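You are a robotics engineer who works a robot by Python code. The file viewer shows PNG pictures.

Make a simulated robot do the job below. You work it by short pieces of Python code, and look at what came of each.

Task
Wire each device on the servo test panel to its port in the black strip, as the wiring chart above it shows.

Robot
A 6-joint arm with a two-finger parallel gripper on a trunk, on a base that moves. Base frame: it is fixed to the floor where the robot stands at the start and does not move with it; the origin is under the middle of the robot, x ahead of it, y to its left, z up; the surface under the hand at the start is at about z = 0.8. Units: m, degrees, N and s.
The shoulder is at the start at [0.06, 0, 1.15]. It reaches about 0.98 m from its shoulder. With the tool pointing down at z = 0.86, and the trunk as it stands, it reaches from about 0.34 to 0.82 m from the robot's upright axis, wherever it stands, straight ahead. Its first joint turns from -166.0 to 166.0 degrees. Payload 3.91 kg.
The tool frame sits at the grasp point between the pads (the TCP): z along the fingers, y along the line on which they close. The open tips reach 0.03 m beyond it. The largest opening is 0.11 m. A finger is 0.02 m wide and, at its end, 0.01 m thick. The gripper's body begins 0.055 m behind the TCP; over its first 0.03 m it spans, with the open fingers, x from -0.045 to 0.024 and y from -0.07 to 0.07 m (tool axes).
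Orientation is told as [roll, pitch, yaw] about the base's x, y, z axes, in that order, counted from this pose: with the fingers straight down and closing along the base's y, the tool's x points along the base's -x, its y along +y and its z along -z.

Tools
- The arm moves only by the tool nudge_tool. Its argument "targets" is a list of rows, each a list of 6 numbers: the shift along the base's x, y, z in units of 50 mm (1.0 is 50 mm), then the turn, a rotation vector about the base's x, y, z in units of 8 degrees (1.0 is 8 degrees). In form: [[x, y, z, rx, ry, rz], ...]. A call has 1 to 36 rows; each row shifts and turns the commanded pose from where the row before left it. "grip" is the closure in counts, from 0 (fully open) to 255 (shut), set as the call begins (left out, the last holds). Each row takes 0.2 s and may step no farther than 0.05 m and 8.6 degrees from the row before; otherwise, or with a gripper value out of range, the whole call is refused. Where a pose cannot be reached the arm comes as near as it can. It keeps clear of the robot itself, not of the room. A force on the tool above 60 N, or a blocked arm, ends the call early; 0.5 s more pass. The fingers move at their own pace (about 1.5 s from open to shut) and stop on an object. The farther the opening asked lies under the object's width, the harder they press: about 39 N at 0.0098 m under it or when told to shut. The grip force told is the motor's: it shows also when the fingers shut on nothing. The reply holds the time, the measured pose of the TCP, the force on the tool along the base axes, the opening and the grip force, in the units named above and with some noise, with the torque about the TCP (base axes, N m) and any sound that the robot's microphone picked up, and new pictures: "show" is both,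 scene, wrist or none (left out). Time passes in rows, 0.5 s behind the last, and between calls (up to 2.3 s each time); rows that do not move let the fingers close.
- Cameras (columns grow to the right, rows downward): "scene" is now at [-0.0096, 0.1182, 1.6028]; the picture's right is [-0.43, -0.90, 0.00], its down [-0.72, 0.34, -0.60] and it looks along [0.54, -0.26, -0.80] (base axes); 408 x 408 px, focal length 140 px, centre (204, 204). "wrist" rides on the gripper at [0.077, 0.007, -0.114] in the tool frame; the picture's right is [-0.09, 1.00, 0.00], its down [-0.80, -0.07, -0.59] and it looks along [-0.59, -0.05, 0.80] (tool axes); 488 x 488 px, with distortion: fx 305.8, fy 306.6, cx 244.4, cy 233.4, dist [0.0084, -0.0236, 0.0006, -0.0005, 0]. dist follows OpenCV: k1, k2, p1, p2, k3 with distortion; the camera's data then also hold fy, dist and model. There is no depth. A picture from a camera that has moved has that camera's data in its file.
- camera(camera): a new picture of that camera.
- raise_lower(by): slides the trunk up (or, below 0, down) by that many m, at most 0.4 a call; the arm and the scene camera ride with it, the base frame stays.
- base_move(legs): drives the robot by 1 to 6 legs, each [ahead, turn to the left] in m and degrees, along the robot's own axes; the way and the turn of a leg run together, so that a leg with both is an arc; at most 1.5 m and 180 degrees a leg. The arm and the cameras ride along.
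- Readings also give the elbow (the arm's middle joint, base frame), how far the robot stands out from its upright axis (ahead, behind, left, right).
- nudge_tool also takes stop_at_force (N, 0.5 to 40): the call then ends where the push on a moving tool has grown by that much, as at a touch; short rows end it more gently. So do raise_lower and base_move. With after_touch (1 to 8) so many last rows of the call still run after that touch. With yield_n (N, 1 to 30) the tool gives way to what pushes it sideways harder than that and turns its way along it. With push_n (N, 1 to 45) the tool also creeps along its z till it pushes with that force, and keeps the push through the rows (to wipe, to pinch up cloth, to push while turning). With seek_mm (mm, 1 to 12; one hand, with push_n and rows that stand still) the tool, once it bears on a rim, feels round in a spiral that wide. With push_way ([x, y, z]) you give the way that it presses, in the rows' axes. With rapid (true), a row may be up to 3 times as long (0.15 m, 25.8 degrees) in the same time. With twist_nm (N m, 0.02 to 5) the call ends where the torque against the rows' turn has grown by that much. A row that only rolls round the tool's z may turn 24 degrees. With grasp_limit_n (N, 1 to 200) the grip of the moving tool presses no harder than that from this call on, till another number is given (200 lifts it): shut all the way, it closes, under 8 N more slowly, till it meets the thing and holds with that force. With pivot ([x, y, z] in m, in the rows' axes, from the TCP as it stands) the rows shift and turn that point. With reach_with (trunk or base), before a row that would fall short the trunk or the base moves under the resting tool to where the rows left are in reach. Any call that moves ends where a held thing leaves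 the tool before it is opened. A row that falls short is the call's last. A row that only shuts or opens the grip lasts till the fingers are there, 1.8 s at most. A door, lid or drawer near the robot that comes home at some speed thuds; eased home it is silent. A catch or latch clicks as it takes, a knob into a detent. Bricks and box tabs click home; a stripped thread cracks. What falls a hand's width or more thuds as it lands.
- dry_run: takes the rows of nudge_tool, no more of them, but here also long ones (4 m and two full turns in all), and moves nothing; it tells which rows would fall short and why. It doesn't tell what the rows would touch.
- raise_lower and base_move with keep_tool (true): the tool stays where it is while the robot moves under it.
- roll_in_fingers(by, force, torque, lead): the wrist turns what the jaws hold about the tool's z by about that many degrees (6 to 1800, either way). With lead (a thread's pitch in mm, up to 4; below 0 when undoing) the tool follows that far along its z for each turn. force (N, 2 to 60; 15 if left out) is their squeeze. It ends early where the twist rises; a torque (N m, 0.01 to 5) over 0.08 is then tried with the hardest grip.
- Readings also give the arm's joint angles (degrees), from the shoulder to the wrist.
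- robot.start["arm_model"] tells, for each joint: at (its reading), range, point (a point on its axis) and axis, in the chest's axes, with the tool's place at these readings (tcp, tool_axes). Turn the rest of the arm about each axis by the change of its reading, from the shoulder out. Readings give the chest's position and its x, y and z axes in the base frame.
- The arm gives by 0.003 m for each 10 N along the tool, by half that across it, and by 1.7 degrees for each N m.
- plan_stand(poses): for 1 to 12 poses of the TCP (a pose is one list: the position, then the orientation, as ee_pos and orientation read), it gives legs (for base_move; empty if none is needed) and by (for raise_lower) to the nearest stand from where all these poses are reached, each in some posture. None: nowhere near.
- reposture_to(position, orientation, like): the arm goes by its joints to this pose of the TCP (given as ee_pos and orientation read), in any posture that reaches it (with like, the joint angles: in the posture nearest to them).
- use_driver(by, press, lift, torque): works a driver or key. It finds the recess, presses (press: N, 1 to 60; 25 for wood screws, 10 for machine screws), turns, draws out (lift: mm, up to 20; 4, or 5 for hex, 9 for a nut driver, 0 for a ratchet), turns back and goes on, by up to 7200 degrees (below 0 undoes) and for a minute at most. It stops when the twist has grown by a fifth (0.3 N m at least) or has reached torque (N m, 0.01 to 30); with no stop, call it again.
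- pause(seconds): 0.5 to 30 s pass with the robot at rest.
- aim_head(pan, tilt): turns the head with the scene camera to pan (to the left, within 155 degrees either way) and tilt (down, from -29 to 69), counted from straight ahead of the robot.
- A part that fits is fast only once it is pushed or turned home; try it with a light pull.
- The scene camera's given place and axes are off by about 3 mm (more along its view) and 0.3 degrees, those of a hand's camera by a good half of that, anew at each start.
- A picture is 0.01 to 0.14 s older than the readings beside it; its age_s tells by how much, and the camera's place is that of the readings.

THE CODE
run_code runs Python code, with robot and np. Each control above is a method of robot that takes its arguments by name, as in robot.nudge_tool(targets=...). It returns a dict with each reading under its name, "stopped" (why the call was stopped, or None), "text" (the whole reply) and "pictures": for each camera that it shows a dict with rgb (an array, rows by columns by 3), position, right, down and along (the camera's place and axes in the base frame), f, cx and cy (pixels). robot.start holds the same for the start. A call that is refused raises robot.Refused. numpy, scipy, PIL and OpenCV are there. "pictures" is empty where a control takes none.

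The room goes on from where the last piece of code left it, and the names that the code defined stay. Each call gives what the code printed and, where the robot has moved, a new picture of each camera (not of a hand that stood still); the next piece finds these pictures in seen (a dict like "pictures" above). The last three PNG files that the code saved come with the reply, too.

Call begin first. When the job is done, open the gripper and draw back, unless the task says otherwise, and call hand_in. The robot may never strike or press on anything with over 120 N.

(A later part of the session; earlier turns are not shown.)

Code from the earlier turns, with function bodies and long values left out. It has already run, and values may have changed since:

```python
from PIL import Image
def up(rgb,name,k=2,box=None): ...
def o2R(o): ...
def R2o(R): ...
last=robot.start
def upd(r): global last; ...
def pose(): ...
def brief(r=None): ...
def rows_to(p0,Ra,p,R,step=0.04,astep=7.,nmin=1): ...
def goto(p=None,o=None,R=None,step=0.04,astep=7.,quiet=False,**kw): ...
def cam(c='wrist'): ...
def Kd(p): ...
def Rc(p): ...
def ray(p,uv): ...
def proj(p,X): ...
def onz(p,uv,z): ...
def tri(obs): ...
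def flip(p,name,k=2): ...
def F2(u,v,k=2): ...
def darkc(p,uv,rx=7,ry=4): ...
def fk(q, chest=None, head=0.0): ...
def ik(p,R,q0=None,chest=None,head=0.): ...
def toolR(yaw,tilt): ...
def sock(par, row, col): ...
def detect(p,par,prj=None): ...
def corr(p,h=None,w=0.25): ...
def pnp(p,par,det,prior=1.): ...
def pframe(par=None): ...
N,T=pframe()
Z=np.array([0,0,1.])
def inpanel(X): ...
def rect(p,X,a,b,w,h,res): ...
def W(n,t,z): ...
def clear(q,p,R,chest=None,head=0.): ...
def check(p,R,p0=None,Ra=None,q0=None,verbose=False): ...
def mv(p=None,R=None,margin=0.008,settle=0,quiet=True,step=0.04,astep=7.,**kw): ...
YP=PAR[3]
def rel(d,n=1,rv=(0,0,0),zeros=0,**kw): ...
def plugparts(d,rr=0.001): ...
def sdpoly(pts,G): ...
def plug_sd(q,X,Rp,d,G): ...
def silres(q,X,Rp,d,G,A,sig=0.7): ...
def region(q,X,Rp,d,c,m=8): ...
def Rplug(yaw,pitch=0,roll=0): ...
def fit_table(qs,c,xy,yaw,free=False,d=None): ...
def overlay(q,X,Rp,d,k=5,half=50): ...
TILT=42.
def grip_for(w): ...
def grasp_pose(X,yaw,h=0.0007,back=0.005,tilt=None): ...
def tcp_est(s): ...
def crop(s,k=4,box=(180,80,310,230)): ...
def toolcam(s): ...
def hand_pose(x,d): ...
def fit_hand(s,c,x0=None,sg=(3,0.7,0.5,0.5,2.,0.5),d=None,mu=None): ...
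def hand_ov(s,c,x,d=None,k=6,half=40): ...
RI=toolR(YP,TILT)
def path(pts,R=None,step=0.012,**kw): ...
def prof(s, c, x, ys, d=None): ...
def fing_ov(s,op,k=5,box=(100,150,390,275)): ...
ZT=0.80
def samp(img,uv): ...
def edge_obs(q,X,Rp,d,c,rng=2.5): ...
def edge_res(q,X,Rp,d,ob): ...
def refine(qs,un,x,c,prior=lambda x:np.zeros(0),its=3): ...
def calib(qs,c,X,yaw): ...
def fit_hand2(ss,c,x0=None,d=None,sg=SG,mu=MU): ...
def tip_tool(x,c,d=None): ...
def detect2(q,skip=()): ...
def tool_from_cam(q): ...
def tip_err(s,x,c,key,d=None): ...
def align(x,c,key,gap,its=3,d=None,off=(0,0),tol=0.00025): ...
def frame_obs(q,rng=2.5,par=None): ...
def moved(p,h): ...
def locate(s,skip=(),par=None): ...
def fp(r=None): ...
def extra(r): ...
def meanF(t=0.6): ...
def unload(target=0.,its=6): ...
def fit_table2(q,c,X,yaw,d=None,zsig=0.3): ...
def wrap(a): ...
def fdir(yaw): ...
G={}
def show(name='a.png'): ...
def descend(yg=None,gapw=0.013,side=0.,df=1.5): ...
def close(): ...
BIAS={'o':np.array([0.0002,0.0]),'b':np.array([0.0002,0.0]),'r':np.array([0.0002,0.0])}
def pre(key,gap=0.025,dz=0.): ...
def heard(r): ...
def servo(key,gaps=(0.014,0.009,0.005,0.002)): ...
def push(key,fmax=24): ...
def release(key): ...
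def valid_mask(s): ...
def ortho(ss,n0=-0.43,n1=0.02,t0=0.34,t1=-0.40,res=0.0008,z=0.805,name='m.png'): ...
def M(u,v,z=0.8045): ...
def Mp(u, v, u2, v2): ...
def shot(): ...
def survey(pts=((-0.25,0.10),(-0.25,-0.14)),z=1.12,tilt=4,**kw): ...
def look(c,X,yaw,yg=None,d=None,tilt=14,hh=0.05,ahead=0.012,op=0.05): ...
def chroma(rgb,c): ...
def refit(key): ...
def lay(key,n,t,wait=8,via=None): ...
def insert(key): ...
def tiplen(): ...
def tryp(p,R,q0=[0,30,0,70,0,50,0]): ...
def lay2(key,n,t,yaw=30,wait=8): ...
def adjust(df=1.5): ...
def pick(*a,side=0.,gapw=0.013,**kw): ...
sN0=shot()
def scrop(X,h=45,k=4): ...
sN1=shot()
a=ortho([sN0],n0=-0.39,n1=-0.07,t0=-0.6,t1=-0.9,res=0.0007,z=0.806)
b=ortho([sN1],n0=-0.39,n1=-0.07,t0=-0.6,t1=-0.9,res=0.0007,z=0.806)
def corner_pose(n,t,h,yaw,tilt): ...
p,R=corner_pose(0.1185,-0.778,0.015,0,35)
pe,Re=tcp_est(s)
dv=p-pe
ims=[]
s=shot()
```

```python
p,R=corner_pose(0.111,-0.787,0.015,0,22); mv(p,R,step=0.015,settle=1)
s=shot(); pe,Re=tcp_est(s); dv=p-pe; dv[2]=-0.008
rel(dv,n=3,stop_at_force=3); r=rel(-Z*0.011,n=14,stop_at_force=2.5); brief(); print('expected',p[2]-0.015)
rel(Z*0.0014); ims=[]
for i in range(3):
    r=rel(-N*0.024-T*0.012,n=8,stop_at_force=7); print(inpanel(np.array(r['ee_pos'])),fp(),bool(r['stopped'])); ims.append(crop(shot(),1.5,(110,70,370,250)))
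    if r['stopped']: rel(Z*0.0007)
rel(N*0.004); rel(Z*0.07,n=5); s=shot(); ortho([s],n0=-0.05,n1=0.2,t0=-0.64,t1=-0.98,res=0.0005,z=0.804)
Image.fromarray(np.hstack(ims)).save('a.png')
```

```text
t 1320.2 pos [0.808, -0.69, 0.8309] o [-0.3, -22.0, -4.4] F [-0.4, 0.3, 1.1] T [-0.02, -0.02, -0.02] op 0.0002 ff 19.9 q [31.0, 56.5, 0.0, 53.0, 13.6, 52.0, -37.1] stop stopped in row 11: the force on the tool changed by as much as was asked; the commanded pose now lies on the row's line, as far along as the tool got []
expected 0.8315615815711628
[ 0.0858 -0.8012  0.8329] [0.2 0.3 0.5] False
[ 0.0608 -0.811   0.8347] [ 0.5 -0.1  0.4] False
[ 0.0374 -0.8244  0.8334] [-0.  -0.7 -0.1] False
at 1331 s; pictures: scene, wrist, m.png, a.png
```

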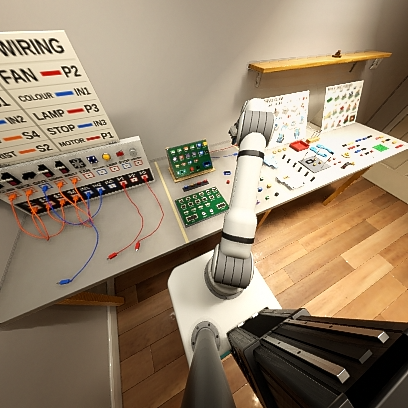

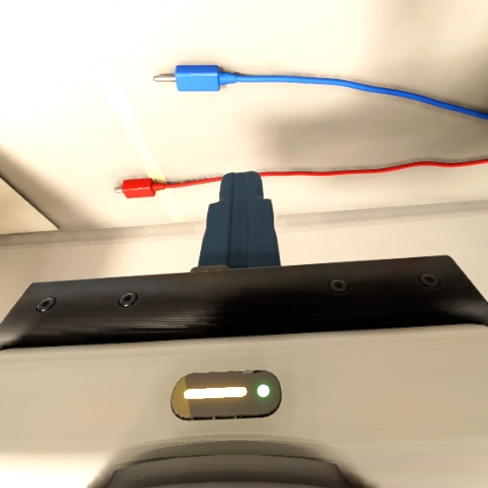

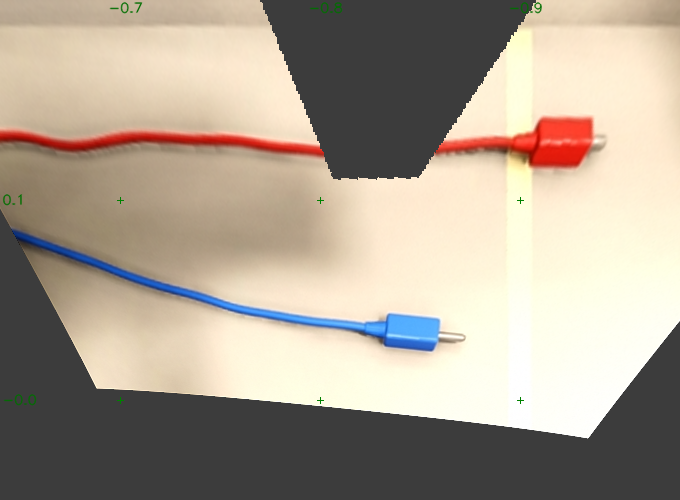

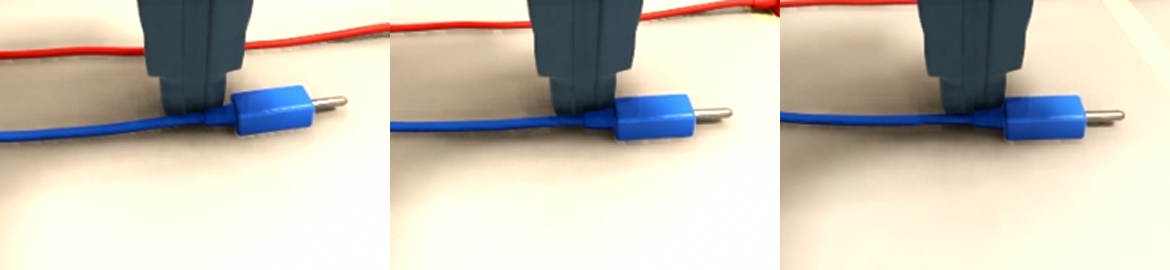

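```python
def shift_plug(c,X,yaw,X2,yaw2,yg=None,tilt=14):
    X,yaw=look(c,X,yaw,yg=yg); yg=yaw if yg is None else yg; d=G['d']
    lf=np.cross(Z,fdir(yg))
    p,R=grasp_pose(X-lf*0.0012,yg,0.016,0.009,tilt); mv(p,R,grip=grip_for(d[1]+0.016),settle=1)
    pe,Re=tcp_est(shot()); dv=p-pe; dv[2]=-0.009; rel(dv,n=3,stop_at_force=3); r=rel(-Z*0.011,n=14,stop_at_force=2.5)
    print('touch',r['ee_pos'][2],'expected',p[2]-0.016)
    rel(Z*0.001); upd(robot.nudge_tool(targets=[[0]*6]*6,grip=255,grasp_limit_n=15)); print('opening',last['opening']); rel(Z*0.006,n=2)
    p,R=grasp_pose(X2,yaw2,0.008,0.009,tilt); r=mv(p,R,step=0.006,astep=3,stop_at_force=5); print(r['stopped'])
    rel(-Z*0.01,n=12,stop_at_force=2.5); upd(robot.nudge_tool(targets=[[0]*6]*5,grip=grip_for(d[1]+0.016))); rel(Z*0.04,n=4)
X2=W(0.04,-0.915,0.8045)
check(*grasp_pose(X2,YP-80,0.001),verbose=True)
mv(W(0.02,-0.84,0.92),toolR(YP-80,14),grip=grip_for(0.05))
shift_plug('b',W(0.034,-0.846,0.8045),YP-95,X2,YP-80)
look('b',X2,YP-80); show()
check(*grasp_pose(G['X'],G['yaw'],0.001),verbose=True)
```

```text
[ 30.  54.   0.  65. -49.  43.  82.] {'d': np.float64(0.0332), 'w': 'cam/table'} set()
look [ 0.0342 -0.8475  0.8042] -96.7 [0.11, 0.48, 72.0]
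touch 0.8306 expected 0.8315280907442766
opening 0.0112
None
Traceback (most recent call last):
  File "code90", line 15, in <module>
    look('b',X2,YP-80); show()
    ~~~~^^^^^^^^^^^^^^
  File "code41", line 15, in look
    mv(p,R,grip=grip_for(op)); s=shot(); q=corr(s)
    ~~^^^^^^^^^^^^^^^^^^^^^^^
  File "code12", line 41, in mv
    if bad or w['d']<margin: raise RuntimeError(f'path {np.round(q)} {w} {bad}')
                             ^^^^^^^^^^^^^^^^^^^^^^^^^^^^^^^^^^^^^^^^^^^^^^^^^^^
RuntimeError: path [ 37.  73.   0.  11. -10.  84.  43.] {'d': np.float64(0.0387), 'w': 'fore/shelf'} {'reach'}
at 1355 s; pictures: scene, wrist
```

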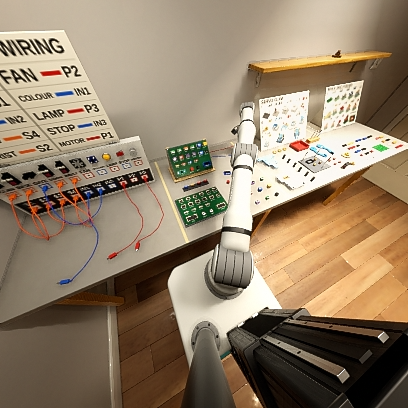

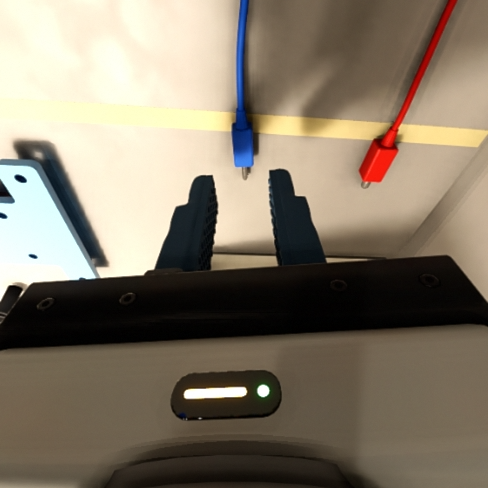

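```python
pick('b',X2,YP-80,tilt=24,hh=0.045,ahead=0.018); show(); brief()
```

```text
look [ 0.042  -0.9153  0.8043] -82.7 [0.1, 0.18, 90.0]
touch z 0.8276 0.8276 plug [ 4.   0.1  0.1  1.  -0.  -0.2] 0.35 55
touch z 0.8288 plug [ 0.7  1.4  0.6  0.7 -0.   0. ] 0.29 52
opening 0.0113 0.0107 37.9 hand [ 1.56  1.28  0.44 -0.41  0.3   0.03] 0.45 22 free [ 1.6  1.3  0.4 -0.4  0.3  0. ]
t 1373.7 pos [0.7279, -0.7956, 0.8431] o [-0.3, -41.7, -87.2] F [-0.4, -0.3, 0.1] T [0.01, -0.01, -0.01] op 0.0107 ff 37.9 q [29.7, 53.9, 0.0, 62.2, -47.2, 47.0, 81.5] stop None []
at 1374 s; pictures: scene, wrist, a.png
```

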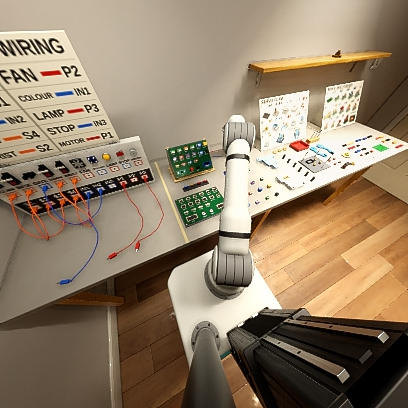

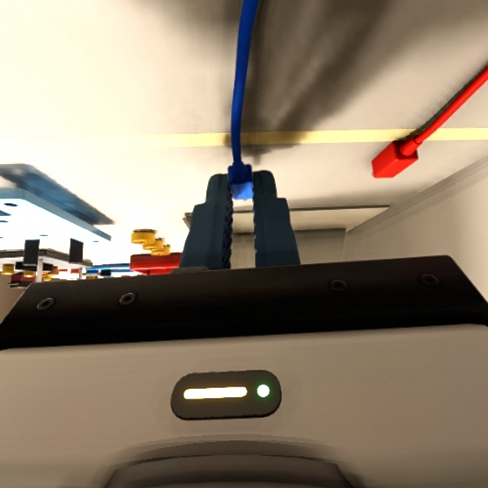

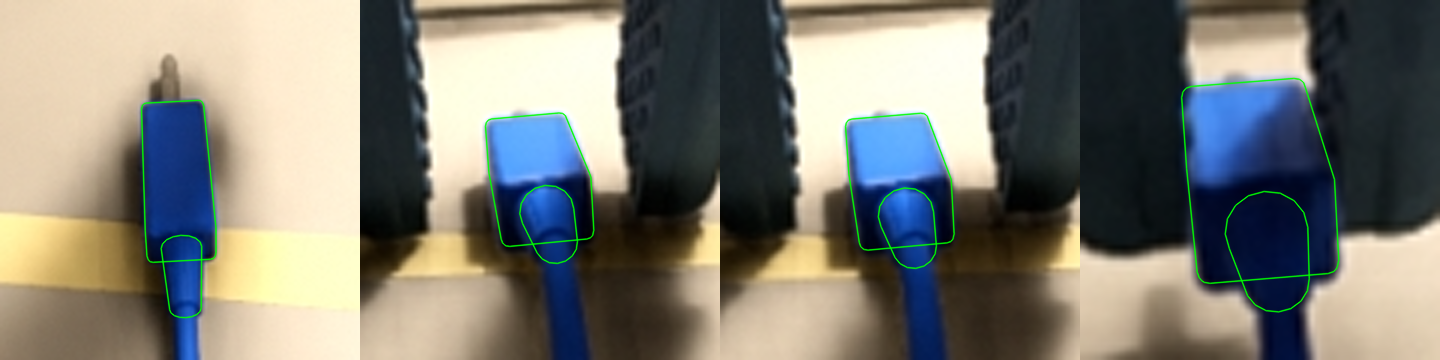

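```python
G['xh']=np.array([1.2,1.2,0.45,-0.4,0.3,0])
def mvs(p,R,**kw):
    r=mv(p,R,stop_at_force=4,step=0.005,astep=3,**kw)
    if r['stopped']: brief(r); raise RuntimeError('snag')
mvs(W(0.088,-0.87,0.92),toolR(YP-60,TILT))
r=upd(robot.raise_lower(by=0.14,stop_at_force=4)); brief()
ims=[scrop(W(0.1,-0.65,0.9),45,4)]
mvs(W(0.085,-0.80,1.19),toolR(YP-40,TILT)); ims.append(scrop(W(0.1,-0.65,0.9),45,4))
mvs(W(0.07,-0.785,1.31),toolR(YP-30,TILT)); upd(robot.pause(seconds=3)); ims.append(scrop(W(0.1,-0.65,0.9),45,4))
Image.fromarray(np.hstack(ims)).save('a.png'); brief()
```

```text
t 1387.6 pos [0.7814, -0.7676, 1.0593] o [0.1, -41.8, -64.5] F [-0.6, 0.1, -0.4] T [-0.01, 0.05, -0.01] op 0.0108 ff 38.0 q [28.9, 48.4, 0.0, 60.6, -33.6, 38.6, 51.9] stop None []
t 1403.3 pos [0.7693, -0.6851, 1.3095] o [0.0, -41.9, -34.3] F [0.3, -0.9, -0.8] T [0.0, -0.02, -0.04] op 0.0108 ff 37.8 q [29.3, 33.2, 0.0, 48.9, -0.8, 56.0, 1.1] stop None []
at 1403 s; pictures: scene, wrist, a.png
```

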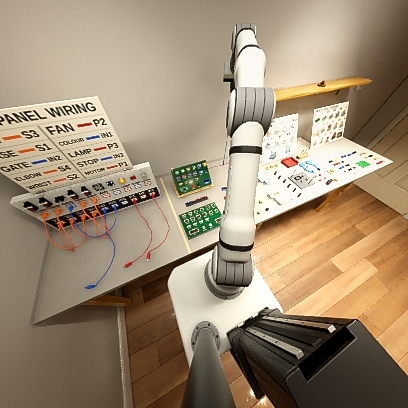

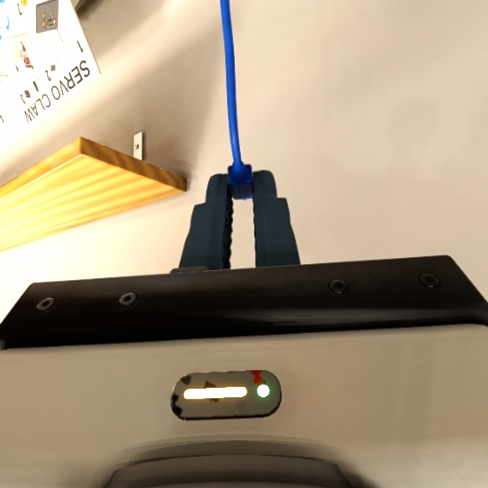

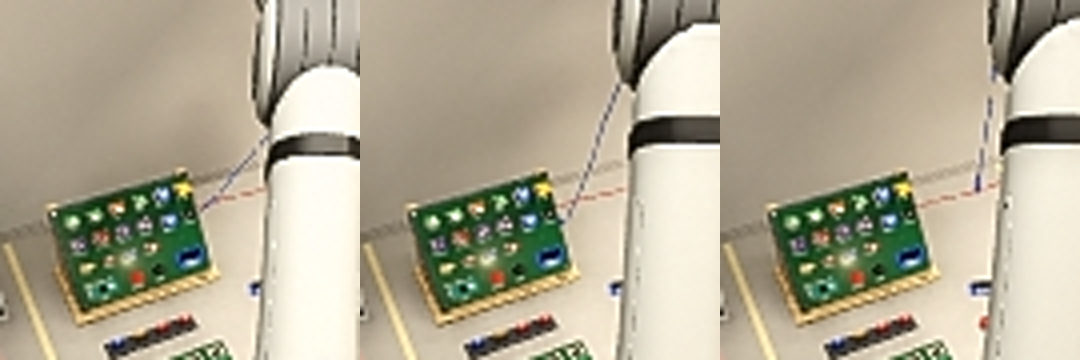

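```python
mv(W(-0.08,-0.76,1.35),toolR(YP-15,TILT),step=0.008,astep=3)
r=upd(robot.raise_lower(by=-0.12,keep_tool=True)); brief()
path([W(-0.14,-0.68,1.35),W(-0.125,-0.45,1.35),W(-0.14,-0.22,1.33),W(-0.24,-0.06,1.30)],RI,step=0.008); brief()
lay2((0,7),-0.365,0.04,yaw=20); brief()
BIAS['b']=np.array([-0.0001,-0.0001])
G['ims']=[hand_ov(G['s0'],'b',G['xh'],None,6,30),hand_ov(shot(),'b',G['xh'],None,6,30)]
ok=insert((0,7))
if ok: survey(((-0.38,0.05),(-0.32,-0.17)),z=1.18,res=0.001)
```

```text
t 1410.1 pos [0.6213, -0.6463, 1.3489] o [0.3, -41.9, -19.6] F [0.0, 0.4, 0.0] T [0.01, -0.04, 0.01] op 0.0108 ff 37.1 q [39.6, 18.1, 0.0, 46.6, 16.5, 76.7, -22.4] stop None []
t 1431.2 pos [0.5161, 0.0632, 1.3003] o [-0.1, -42.1, -4.8] F [0.2, 1.0, -0.1] T [0.02, 0.03, -0.01] op 0.0107 ff 37.3 q [-60.2, 3.5, 0.0, 74.4, -36.4, 80.6, 59.9] stop None []
t 1455.6 pos [0.6685, 0.0259, 0.91] o [0.1, -41.7, -4.6] F [0.3, 0.4, 0.2] T [-0.01, -0.02, 0.02] op 0.0107 ff 37.4 q [-42.7, 24.4, 0.0, 108.9, -65.3, 29.9, 96.9] stop None []
servo [-29.5   2.5   0.2] [-13.2  -1.6  -0.2] [-10.5   0.3  -1. ] [-4.7 -0.2  0.2] [-1.9 -0.2 -0.7] ang [-0.   0.1 -0.4] 117
in [ 3.8  1.  -0.3] [1.1 0.2 0.2] False []
  [ 5.9 -0.1 -0.6] [-2.  -1.9 -2.2] [];  [ 7.9 -0.2 -0.7] [-2.9 -1.  -2.6] [];  [11.2 -0.2 -0.8] [-4.1 -2.1 -1.1] [];  [12.4 -0.2 -0.8] [-8.  -4.7 -0.2] [];  [15.3 -0.2 -0.8] [-7.4 -3.5 -0.3] [];  [17.3 -0.1 -0.9] [-10.4  -1.9  -1.5] ['heard: snap'];  [17.3 -0.2 -0.9] [-17.7  -4.    1.1] [];
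snap True hand now [ 1.3  1.2  0.4 -0.4  0.3  0. ]
pull [ 3.1  0.9 -1.6] [17.3 -0.2 -0.8]
at 1499 s; pictures: scene, wrist, a.png, m.png
```

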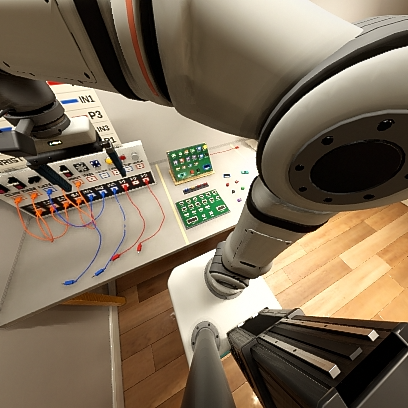

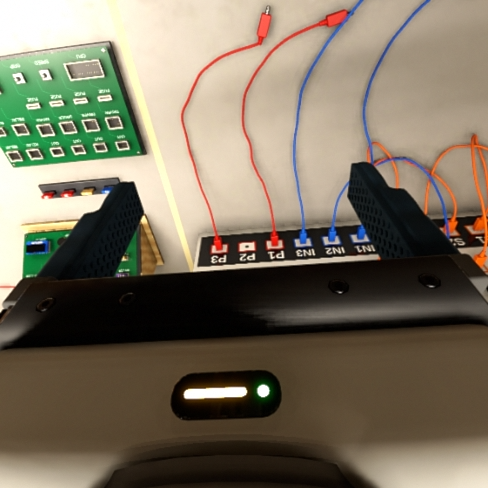

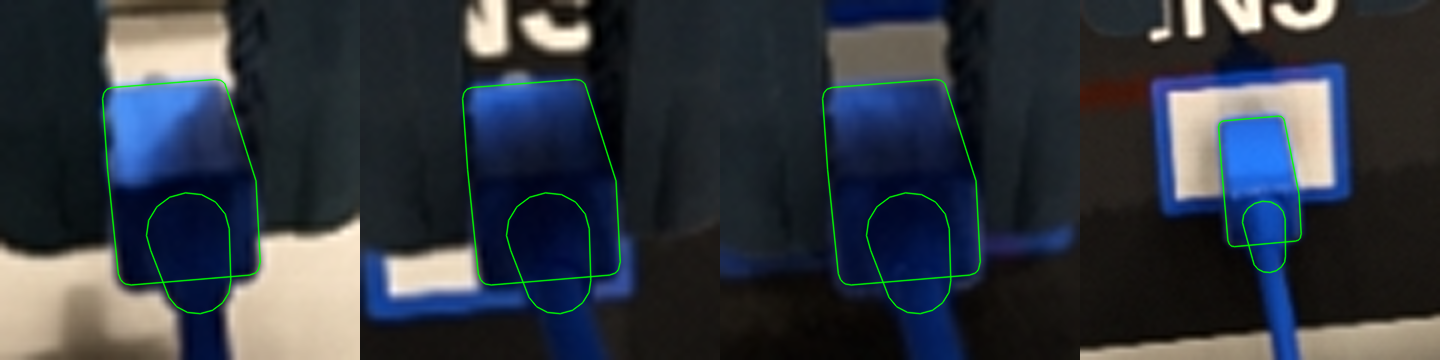

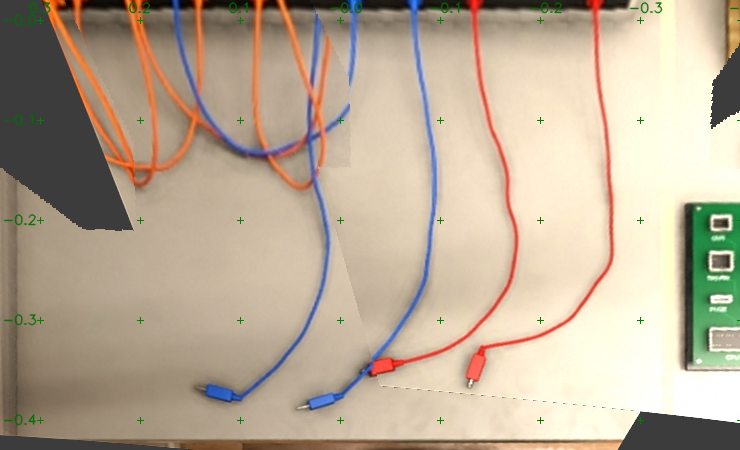

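```python
mv(W(-0.2,-0.45,1.12),toolR(YP,8)); mv(W(-0.05,-0.76,1.0),toolR(YP-10,25),grip=255)
mv(*corner_pose(0.13,-0.855,0.05,-10,30),quiet=False); s=shot()
ortho([s],n0=0.0,n1=0.2,t0=-0.7,t1=-1.0,res=0.0005,z=0.802)
check(*corner_pose(0.138,-0.865,0.0,-10,28),verbose=True)
```

```text
t 1505.6 pos [0.8186, -0.7622, 0.8773] o [0.2, -30.4, -14.4] F [0.8, -0.2, -0.3] T [0.01, -0.02, 0.0] op 0.0 ff 26.7 q [35.1, 61.3, 0.0, 41.4, 16.3, 50.5, -32.3] stop None []
[ 35.  68.   0.  35.  14.  52. -31.] {'d': np.float64(0.0285), 'w': 'body/wallB'} set()
at 1506 s; pictures: scene, wrist, m.png
```

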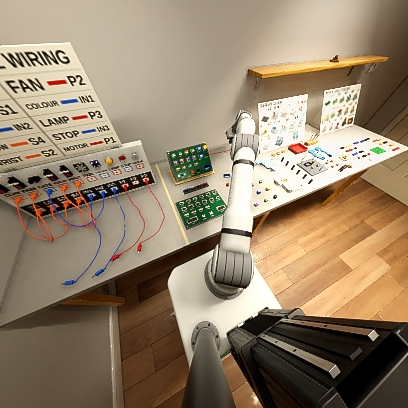

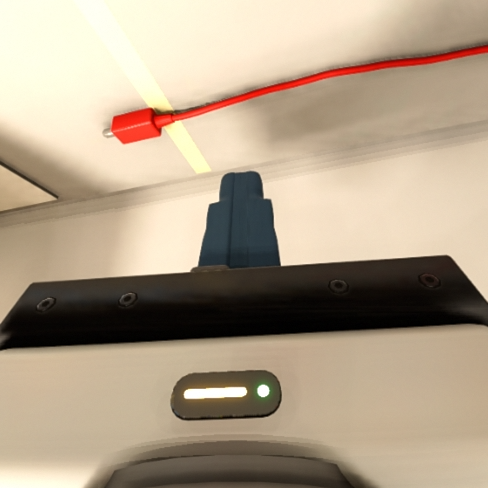

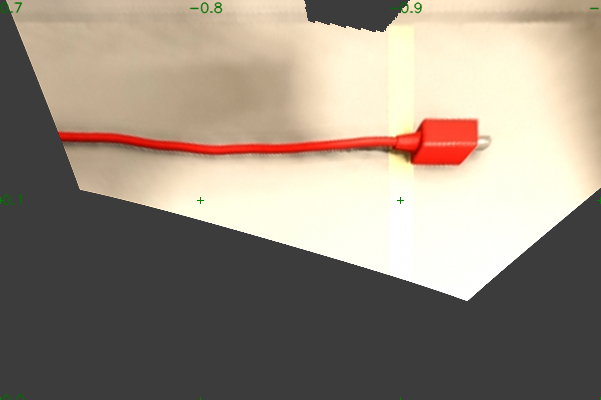

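```python
p,R=corner_pose(0.140,-0.884,0.018,-12,31); mv(p,R,step=0.015,settle=1,quiet=False)
s=shot(); pe,Re=tcp_est(s); dv=p-pe; dv[2]=-0.011
rel(dv,n=4,stop_at_force=3); r=rel(-Z*0.011,n=14,stop_at_force=2.5); brief(); print('expected',p[2]-0.018)
rel(Z*0.0013); ims=[]
for i in range(3):
    r=rel(-N*0.028-T*0.003,n=9,stop_at_force=7); print(inpanel(np.array(r['ee_pos'])),fp(),bool(r['stopped'])); ims.append(crop(shot(),1.5,(110,70,370,250)))
    if r['stopped']: rel(Z*0.0007)
rel(N*0.004); rel(Z*0.07,n=5); s=shot(); ortho([s],n0=-0.05,n1=0.2,t0=-0.7,t1=-1.0,res=0.0005,z=0.805)
Image.fromarray(np.hstack(ims)).save('a.png')
```

```text
t 1507.1 pos [0.8263, -0.7867, 0.8509] o [-0.4, -30.7, -16.3] F [-0.3, 0.5, 0.3] T [-0.02, 0.03, 0.01] op 0.0 ff 26.9 q [35.7, 68.1, 0.0, 31.8, 14.4, 52.3, -29.4] stop None []
t 1508.3 pos [0.8241, -0.7854, 0.8503] o [0.1, -31.4, -16.7] F [0.1, -0.4, -0.3] T [0.04, 0.0, 0.0] op 0.0 ff 27.3 q [35.9, 66.9, 0.0, 34.6, 15.7, 50.4, -30.5] stop None []
t 1513.6 pos [0.8235, -0.7864, 0.8309] o [0.1, -31.4, -16.7] F [-0.2, -0.7, 0.7] T [0.0, -0.01, -0.01] op 0.0 ff 26.7 q [36.0, 67.7, 0.0, 36.2, 16.3, 48.2, -31.4] stop stopped in row 14: the force on the tool changed by as much as was asked; the commanded pose now lies on the row's line, as far along as the tool got []
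expected 0.8308653997701639
[ 0.1039 -0.8852  0.8309] [-0.7  0.9  1.1] False
[ 0.0972 -0.8865  0.8312] [ 0.2 -0.2  0.3] True
[ 0.0697 -0.8904  0.832 ] [ 0.1 -0.2  0.3] False
at 1524 s; pictures: scene, wrist, m.png, a.png
```

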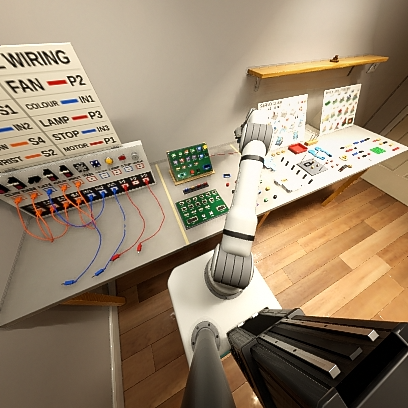

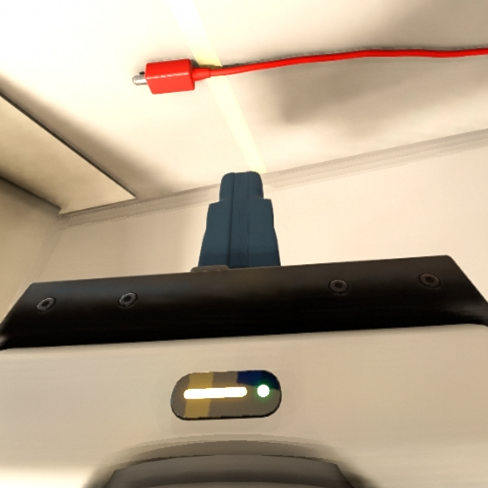

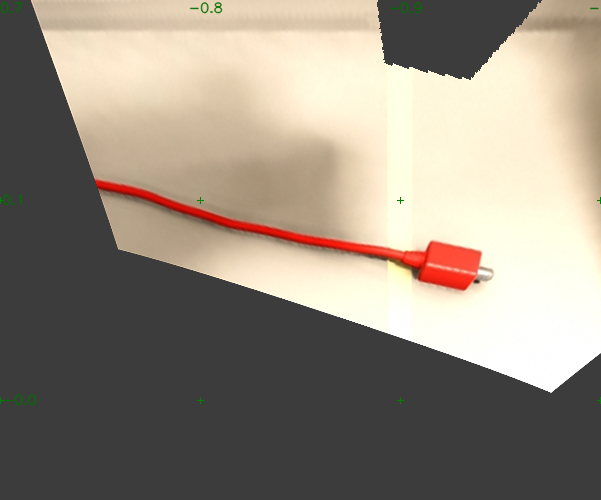

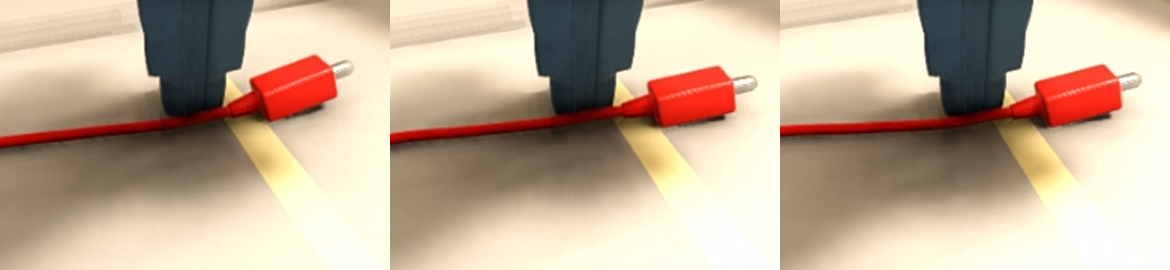

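```python
X=W(0.067,-0.925,0.8056)
mv(W(0.04,-0.88,0.91),toolR(YP-70,28),grip=grip_for(0.05))
look('r',X,YP-101,yg=YP-75,tilt=30,hh=0.045,ahead=0.022)
yg=G['yaw']+11
check(*grasp_pose(G['X'],yg,0.04),verbose=True); check(*grasp_pose(G['X'],yg,0.0),verbose=True)
descend(yg=yg,gapw=0.018); show()
```

```text
look [ 0.0674 -0.9243  0.8055] -102.1 [0.1, 0.16, 109.0]
[ 28.  63.   0.  43. -43.  60.  81.] {'d': np.float64(0.0465), 'w': 'body/wallB'} set()
[ 28.  66.   0.  44. -45.  57.  84.] {'d': np.float64(0.0322), 'w': 'cam/table'} set()
touch z 0.8294 0.8294 plug [  3.8   1.7   0.9 -11.6  -0.   -0.1] 0.25 68
at 1535 s; pictures: scene, wrist, a.png
```

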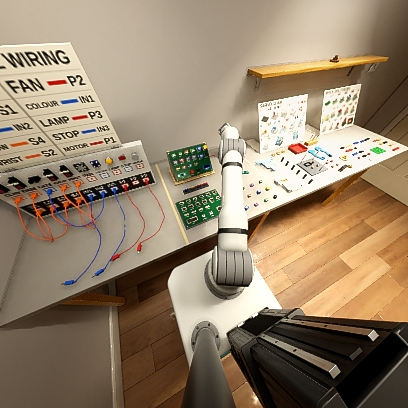

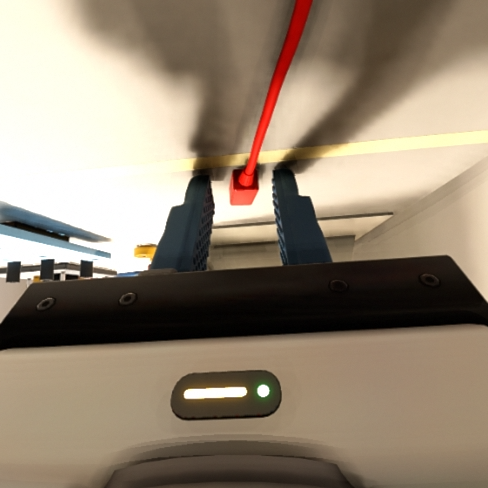

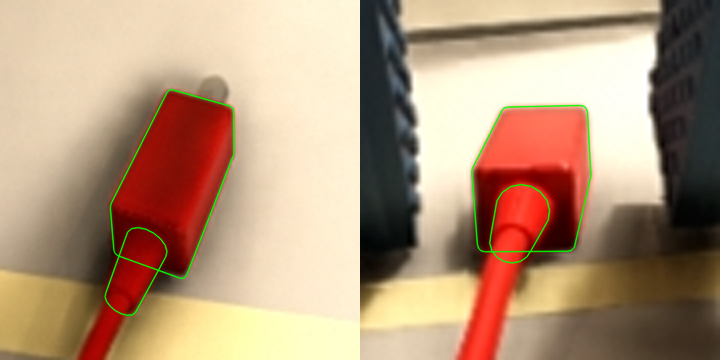

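```python
close(); G['ims']=G['ims'][2:]
mvs(W(0.09,-0.87,0.92),toolR(YP-60,TILT))
r=upd(robot.raise_lower(by=0.13,stop_at_force=4)); brief()
mvs(W(0.09,-0.80,1.19),toolR(YP-40,TILT))
mvs(W(0.075,-0.785,1.31),toolR(YP-30,TILT)); upd(robot.pause(seconds=3)); G['ims'].append(scrop(W(0.1,-0.65,0.9),45,4)); show()
```

```text
opening 0.0128 0.0118 35.5 hand [ 2.61  1.14  0.33 -1.76  0.3  -0.06] 0.75 51 free [ 3.4  1.2  0.2 -0.5  0.1  1.1]
t 1552.7 pos [0.7829, -0.7716, 1.0507] o [0.2, -41.8, -64.9] F [-0.5, 0.1, 0.1] T [-0.02, -0.01, 0.01] op 0.0118 ff 35.4 q [29.0, 49.9, 0.0, 60.7, -34.9, 37.3, 53.7] stop None []
at 1568 s; pictures: scene, wrist, a.png
```

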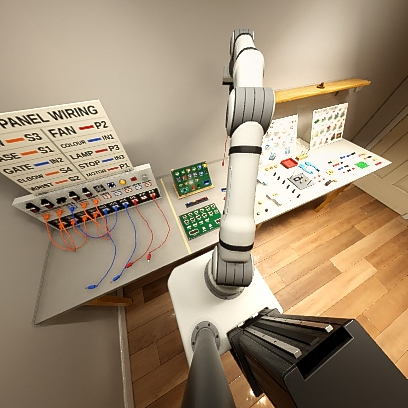

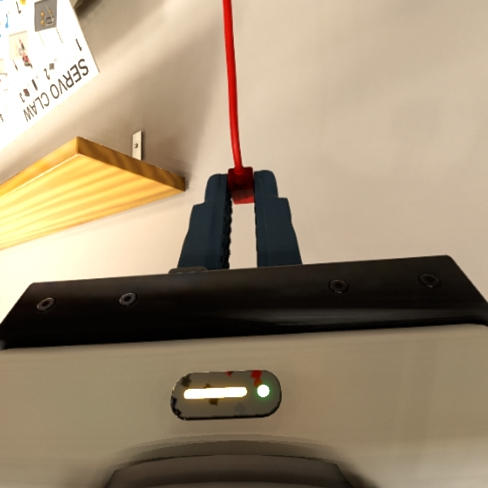

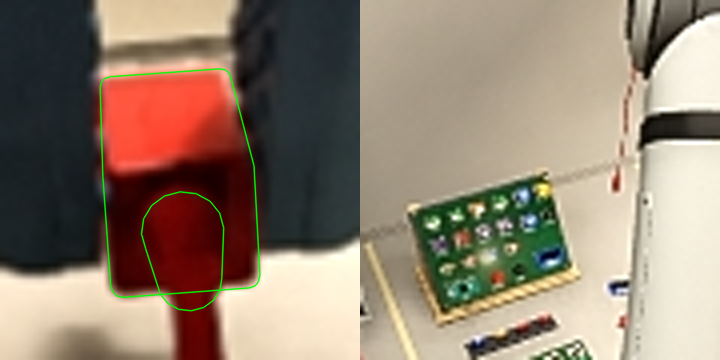

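```python
G['xh']=np.array([3.2,1.15,0.45,-0.5,0.3,0])
mv(W(-0.08,-0.76,1.35),toolR(YP-15,TILT),step=0.008,astep=3)
r=upd(robot.raise_lower(by=-0.13,keep_tool=True)); brief()
path([W(-0.14,-0.68,1.35),W(-0.125,-0.45,1.35),W(-0.14,-0.22,1.33),W(-0.22,-0.02,1.31)],RI,step=0.008); brief()
lay2((0,9),-0.245,0.125,yaw=45); brief()
G['ims']=[hand_ov(G['s0'],'r',G['xh'],None,6,30),hand_ov(shot(),'r',G['xh'],None,6,30)]
ok=insert((0,9))
if ok: survey(((-0.38,0.05),(-0.32,-0.17)),z=1.18,res=0.001)
```

```text
t 1575.7 pos [0.6218, -0.6506, 1.3519] o [0.0, -41.7, -19.2] F [0.6, 0.6, 0.0] T [0.0, -0.02, -0.02] op 0.0118 ff 35.4 q [39.6, 19.0, 0.0, 44.8, 16.4, 77.7, -22.5] stop None []
t 1597.9 pos [0.5395, 0.1009, 1.3098] o [-0.3, -42.2, -4.6] F [0.3, 0.0, -0.7] T [0.0, -0.03, -0.01] op 0.0118 ff 35.0 q [-60.5, 11.2, 0.0, 63.5, -36.4, 83.4, 58.1] stop None []
t 1623.7 pos [0.6654, -0.0798, 0.9082] o [0.1, -42.0, -4.5] F [0.3, 0.5, -0.1] T [0.01, 0.0, 0.0] op 0.0118 ff 34.5 q [-31.8, 17.6, 0.0, 120.6, -78.2, 21.2, 102.4] stop None []
servo [-33.1  -0.7   0.4] [-13.3  -1.4   0.8] [-7.8  1.6  0.1] [-6.4  0.2 -0.1] [-2.8 -0.6 -0.4] ang [-0.  -0.3 -0. ] 72
in [ 2.9 -0.3  0.5] [-3.8  1.9 -1. ] False []
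  [ 4.9 -0.2  0.5] [-5.3  0.9  0.4] [];  [ 6.1 -0.2  0.5] [-10.2  -0.    1.8] [];  [10.1 -0.2  0.4] [-9.7 -0.6  1.9] ['heard: snap'];  [10.  -0.2  0.4] [-9.5 -0.3  1. ] [];  [10.1 -0.2  0.4] [-15.7  -0.9   0.4] [];
snap True hand now [ 2.4  1.   0.4 -0.6  0.4 -0. ]
pull [ 2.2 -1.1  0.6] [10.1 -0.2  0.5]
at 1665 s; pictures: scene, wrist, a.png, m.png
```

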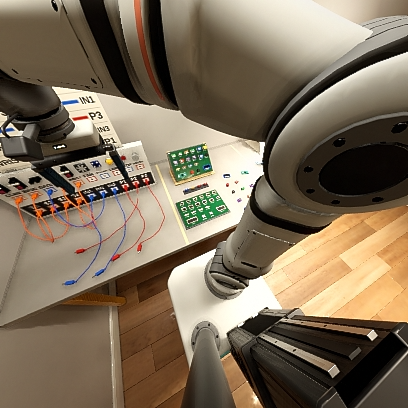

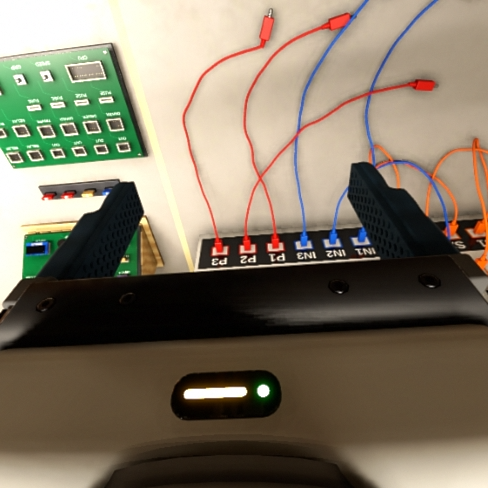

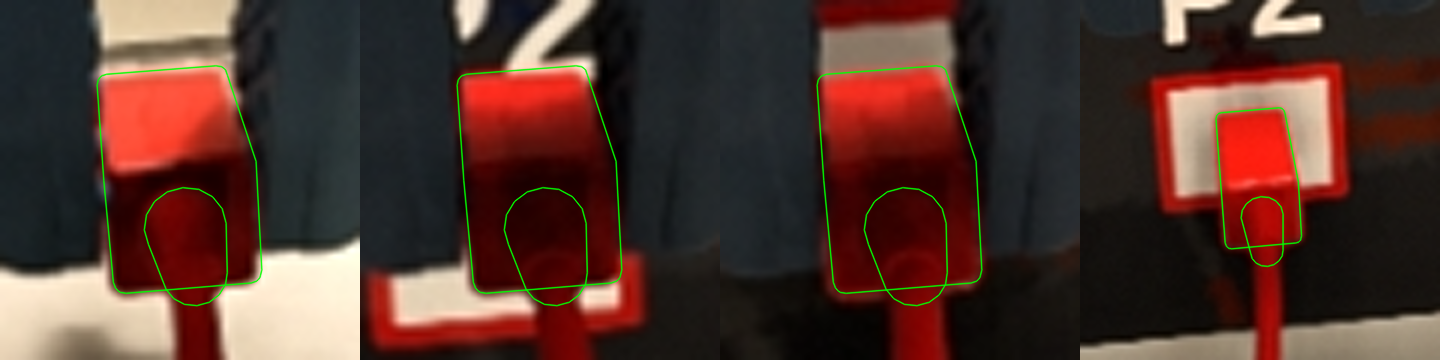

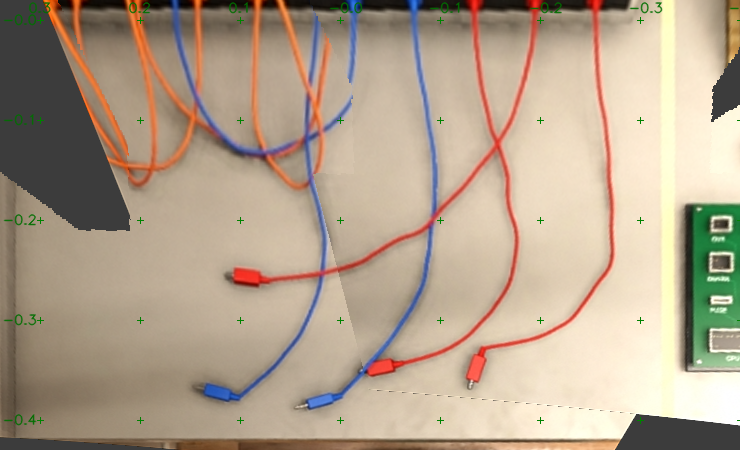

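```python
FREE={'L5':Mp(218,392,197,387),'L7':Mp(320,402,298,408),'L8':Mp(382,368,361,371),'L10':Mp(476,369,470,388)}
def blend():
    # mean of the lengthwise place seen at the touch and in the hand
    x=G['xh'].copy(); xt=G['xt']; dft=xt[0]+(xt[2]-0.7)*2.4
    x[0]=0.6*x[0]+0.4*dft; x[1]=1.2; x[2]=0.45; x[3]=-0.45; x[4]=0.3; x[5]=0; G['xh']=x; print('use',x.round(2))
X,yw=Mp(247,277,226,275)
mv(X+Z*0.19-T*0.04,toolR(YP+60,10),grip=grip_for(0.05))
pick('r',X,yw); blend()
mv(W(-0.23,0.04,0.92),toolR(YP+70,TILT),step=0.012)
mv(W(-0.18,-0.01,1.0),toolR(YP+35,TILT),step=0.012)
mv(W(-0.13,-0.027,1.0),RI,step=0.012)
mv(pre((1,6),0.045,0.0),RI,step=0.012); print(meanF())
G['ims']=G['ims'][-1:]+[hand_ov(shot(),'r',G['xh'],None,6,30)]
ok=insert((1,6))
if ok: survey(((-0.38,0.05),(-0.32,-0.17)),z=1.18,res=0.001)
```

```text
look [-0.26    0.092   0.8055] 82.3 [0.1, 0.18, 94.0]
touch z 0.8292 0.8292 plug [ 0.1  0.2  1.2 -0.1  0.   0.2] 0.12 70
opening 0.0126 0.0116 35.0 hand [-1.87  1.52  0.4  -0.5   0.29  0.13] 0.28 41 free [-1.5  1.5  0.4 -0.5 -0.1  0.1]
use [-0.65  1.2   0.45 -0.45  0.3   0.  ]
Traceback (most recent call last):
  File "code99", line 11, in <module>
    mv(W(-0.18,-0.01,1.0),toolR(YP+35,TILT),step=0.012)
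    ~~^^^^^^^^^^^^^^^^^^^^^^^^^^^^^^^^^^^^^^^^^^^^^^^^^
  File "code12", line 41, in mv
    if bad or w['d']<margin: raise RuntimeError(f'path {np.round(q)} {w} {bad}')
                             ^^^^^^^^^^^^^^^^^^^^^^^^^^^^^^^^^^^^^^^^^^^^^^^^^^^
RuntimeError: path [-49.  11.   0. 113. -32.  17.  42.] {'d': np.float64(0.1176), 'w': 'body/dev'} {'sing'}
at 1683 s; pictures: scene, wrist
```

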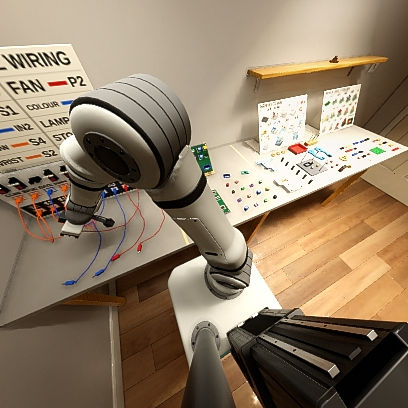

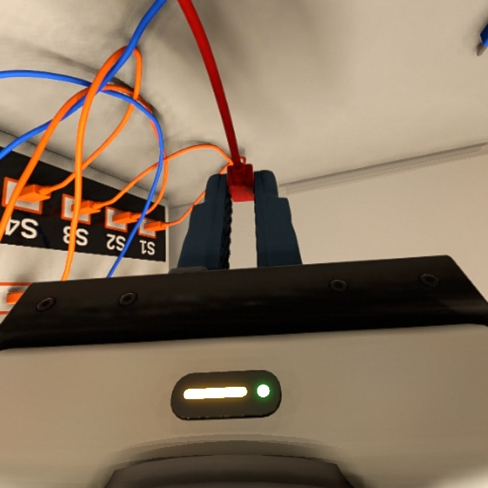

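```python
mv(W(-0.21,0.01,1.0),toolR(YP+70,TILT),step=0.012)
r=upd(robot.raise_lower(by=-0.07,keep_tool=True)); brief()
mv(W(-0.18,-0.01,1.02),toolR(YP+35,TILT),step=0.012,astep=5)
mv(W(-0.13,-0.027,1.0),RI,step=0.012)
mv(pre((1,6),0.045,0.0),RI,step=0.012); print(meanF())
G['ims']=G['ims'][-1:]+[hand_ov(shot(),'r',G['xh'],None,6,30)]
ok=insert((1,6))
if ok: survey(((-0.36,0.05),(-0.30,-0.17)),z=1.13,res=0.001)
```

```text
t 1686.6 pos [0.5533, 0.1289, 1.0009] o [0.0, -42.0, 65.5] F [-0.3, -0.5, 0.2] T [-0.01, 0.0, 0.01] op 0.0116 ff 34.3 q [-42.4, 7.7, 0.0, 105.8, 34.8, 32.6, -51.4] stop None []
[-0.1041  0.3028 -0.03  ]
servo [-30.8  -0.2  -1.7] [-14.6  -0.    0.6] [-9.4 -0.5  0.8] [-4.9  0.5  0.5] [-2.3 -0.4 -0.2] ang [-0.2 -0.2  0. ] 260
in [ 2.1 -0.3  0.6] [-1.   0.7  2.5] False []
  [ 4.5 -0.2  0.6] [-5.   0.  -0.5] [];  [ 5.4 -0.2  0.6] [-8.  -1.5  0.2] [];  [ 9.9 -0.2  0.6] [-7.7  0.4  0.7] ['heard: snap'];  [10.1 -0.2  0.6] [-8.7 -1.   1.3] [];  [10.1 -0.2  0.5] [-12.7  -2.5   0.7] [];
snap True hand now [-0.7  1.2  0.1 -0.9 -0.4  0.1]
pull [ 2.2 -0.8  1.1] [10.2 -0.1  0.6]
at 1734 s; pictures: scene, wrist, a.png, m.png
```

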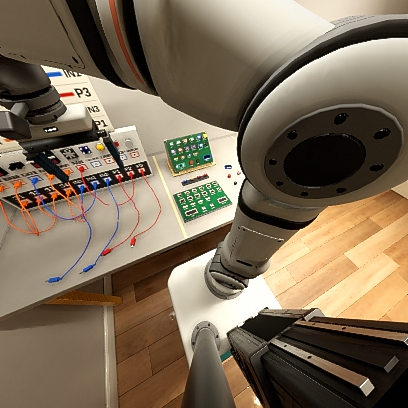

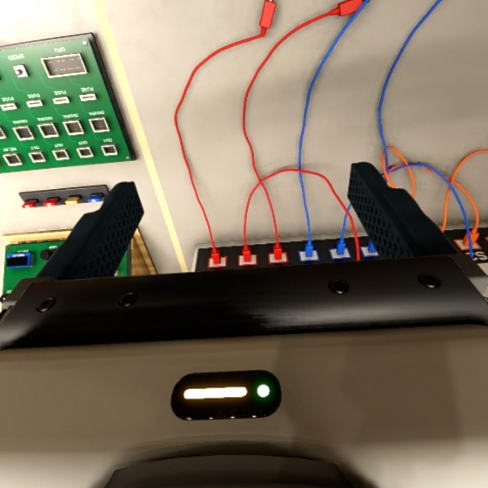

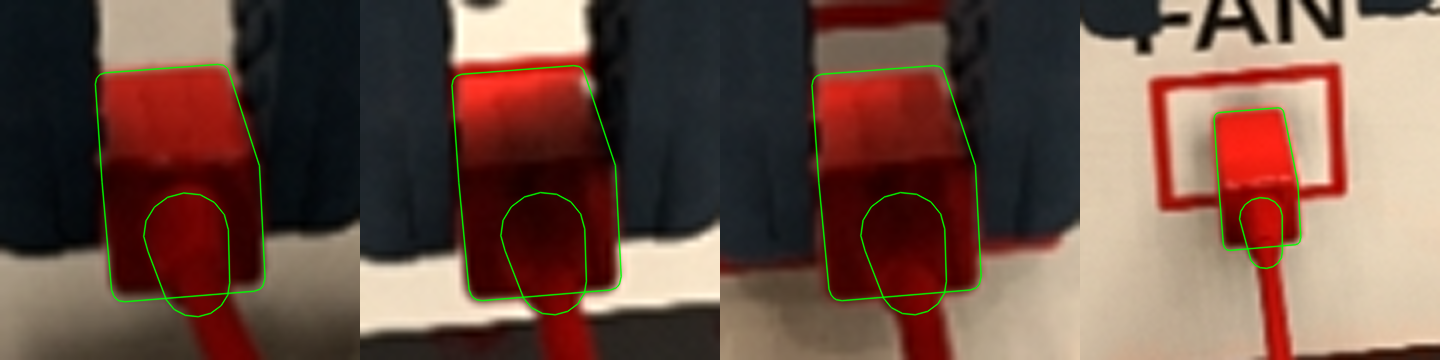

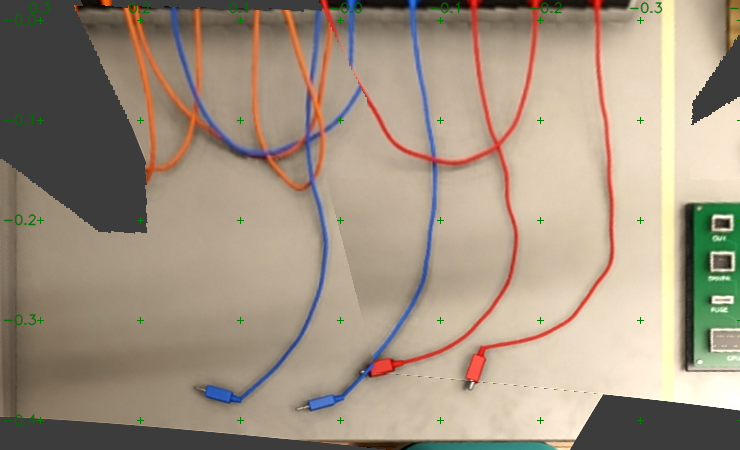

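```python
FREE={'L5':Mp(218,394,197,388),'L7':Mp(321,403,298,409),'L8':Mp(382,368,361,371),'L10':Mp(476,369,470,388)}
X,yw=FREE['L5']
mv(X+Z*0.2-T*0.03,toolR(YP+50,10),grip=grip_for(0.05))
r=upd(robot.raise_lower(by=-0.11,keep_tool=True)); brief(); print(last['chest position'])
check(*grasp_pose(X,yw),verbose=True)
pick('b',X,yw); blend(); show()
```

```text
t 1738.6 pos [0.3973, 0.2245, 1.0052] o [0.0, -10.0, 45.4] F [0.3, -0.7, -0.5] T [0.0, 0.01, -0.01] op 0.0498 ff 0.0 q [-68.6, 17.6, 0.0, 67.1, -3.2, 85.9, 18.8] stop None []
[0.0863, -0.2663, 0.7635]
[-67.   9.   0. 114.  18.  16. -22.] {'d': np.float64(0.0329), 'w': 'cam/table'} set()
look [-0.3745  0.122   0.8043] 74.4 [0.1, 0.11, 83.0]
touch z 0.83 0.8294 plug [ 3.1  1.   0.8  0.1 -0.   0. ] 0.14 59
opening 0.0112 0.0107 39.2 hand [ 3.26  1.14  0.48 -0.47  0.3   0.11] 0.3 27 free [ 3.2  1.1  0.5 -0.5  0.4  0.1]
use [ 3.25  1.2   0.45 -0.45  0.3   0.  ]
at 1752 s; pictures: scene, wrist, a.png
```

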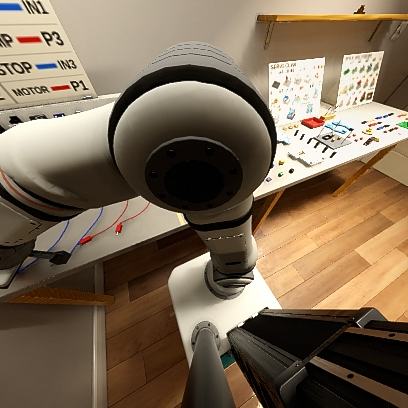

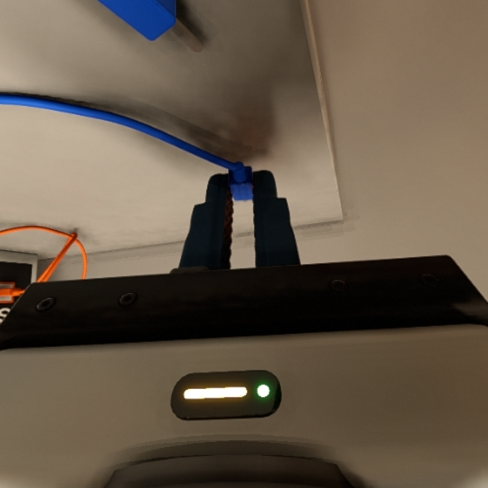

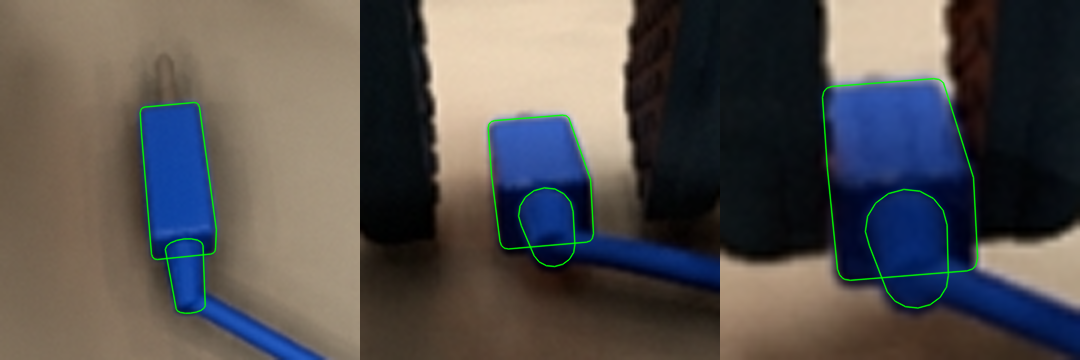

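```python
mv(W(-0.32,0.07,0.93),toolR(YP+65,TILT),step=0.012)
mv(W(-0.22,-0.02,1.0),toolR(YP+30,TILT),step=0.012,astep=5)
mv(W(-0.13,-0.075,0.99),RI,step=0.012)
mv(pre((1,7),0.04,0.0),RI,step=0.012); print(meanF())
G['ims']=[hand_ov(shot(),'b',G['xh'],None,6,30)]
ok=insert((1,7))
if ok: survey(((-0.34,-0.03),),z=1.05,res=0.001)
```

```text
[-0.3777  0.211  -0.22  ]
servo [-30.8  -0.8   1. ] [-15.3  -0.    0.5] [-8.   0.4 -1.1] [-4.9  0.1  0.6] [-2.4 -0.6  0.7] ang [ 0.2 -0.   0.1] 271
in [ 4.  -1.1 -0.8] [-0.4  0.4 -0.6] False []
  [ 6.  -0.3 -0.5] [-2.2  0.5  0.5] [];  [ 9.6 -0.2 -0.5] [-2.8  0.2  1.1] [];  [10.6 -0.2 -0.5] [-4.2 -0.4  0. ] [];  [12.  -0.2 -0.5] [-9.1 -2.1 -0.3] [];  [15.4 -0.2 -0.6] [-7.  -3.  -0.9] ['heard: snap'];  [16.3 -0.2 -0.5] [-9.  -2.5 -1.9] [];  [16.7 -0.1 -0.6] [-11.2  -2.5  -1.3] [];  [16.7 -0.1 -0.6] [-15.6  -0.4  -2. ] [];
snap True hand now [ 3.2  1.3  0.5 -0.4  0.3  0. ]
pull [ 2.2 -0.8  1.2] [16.7 -0.1 -0.5]
at 1807 s; pictures: scene, wrist, a.png, m.png
```

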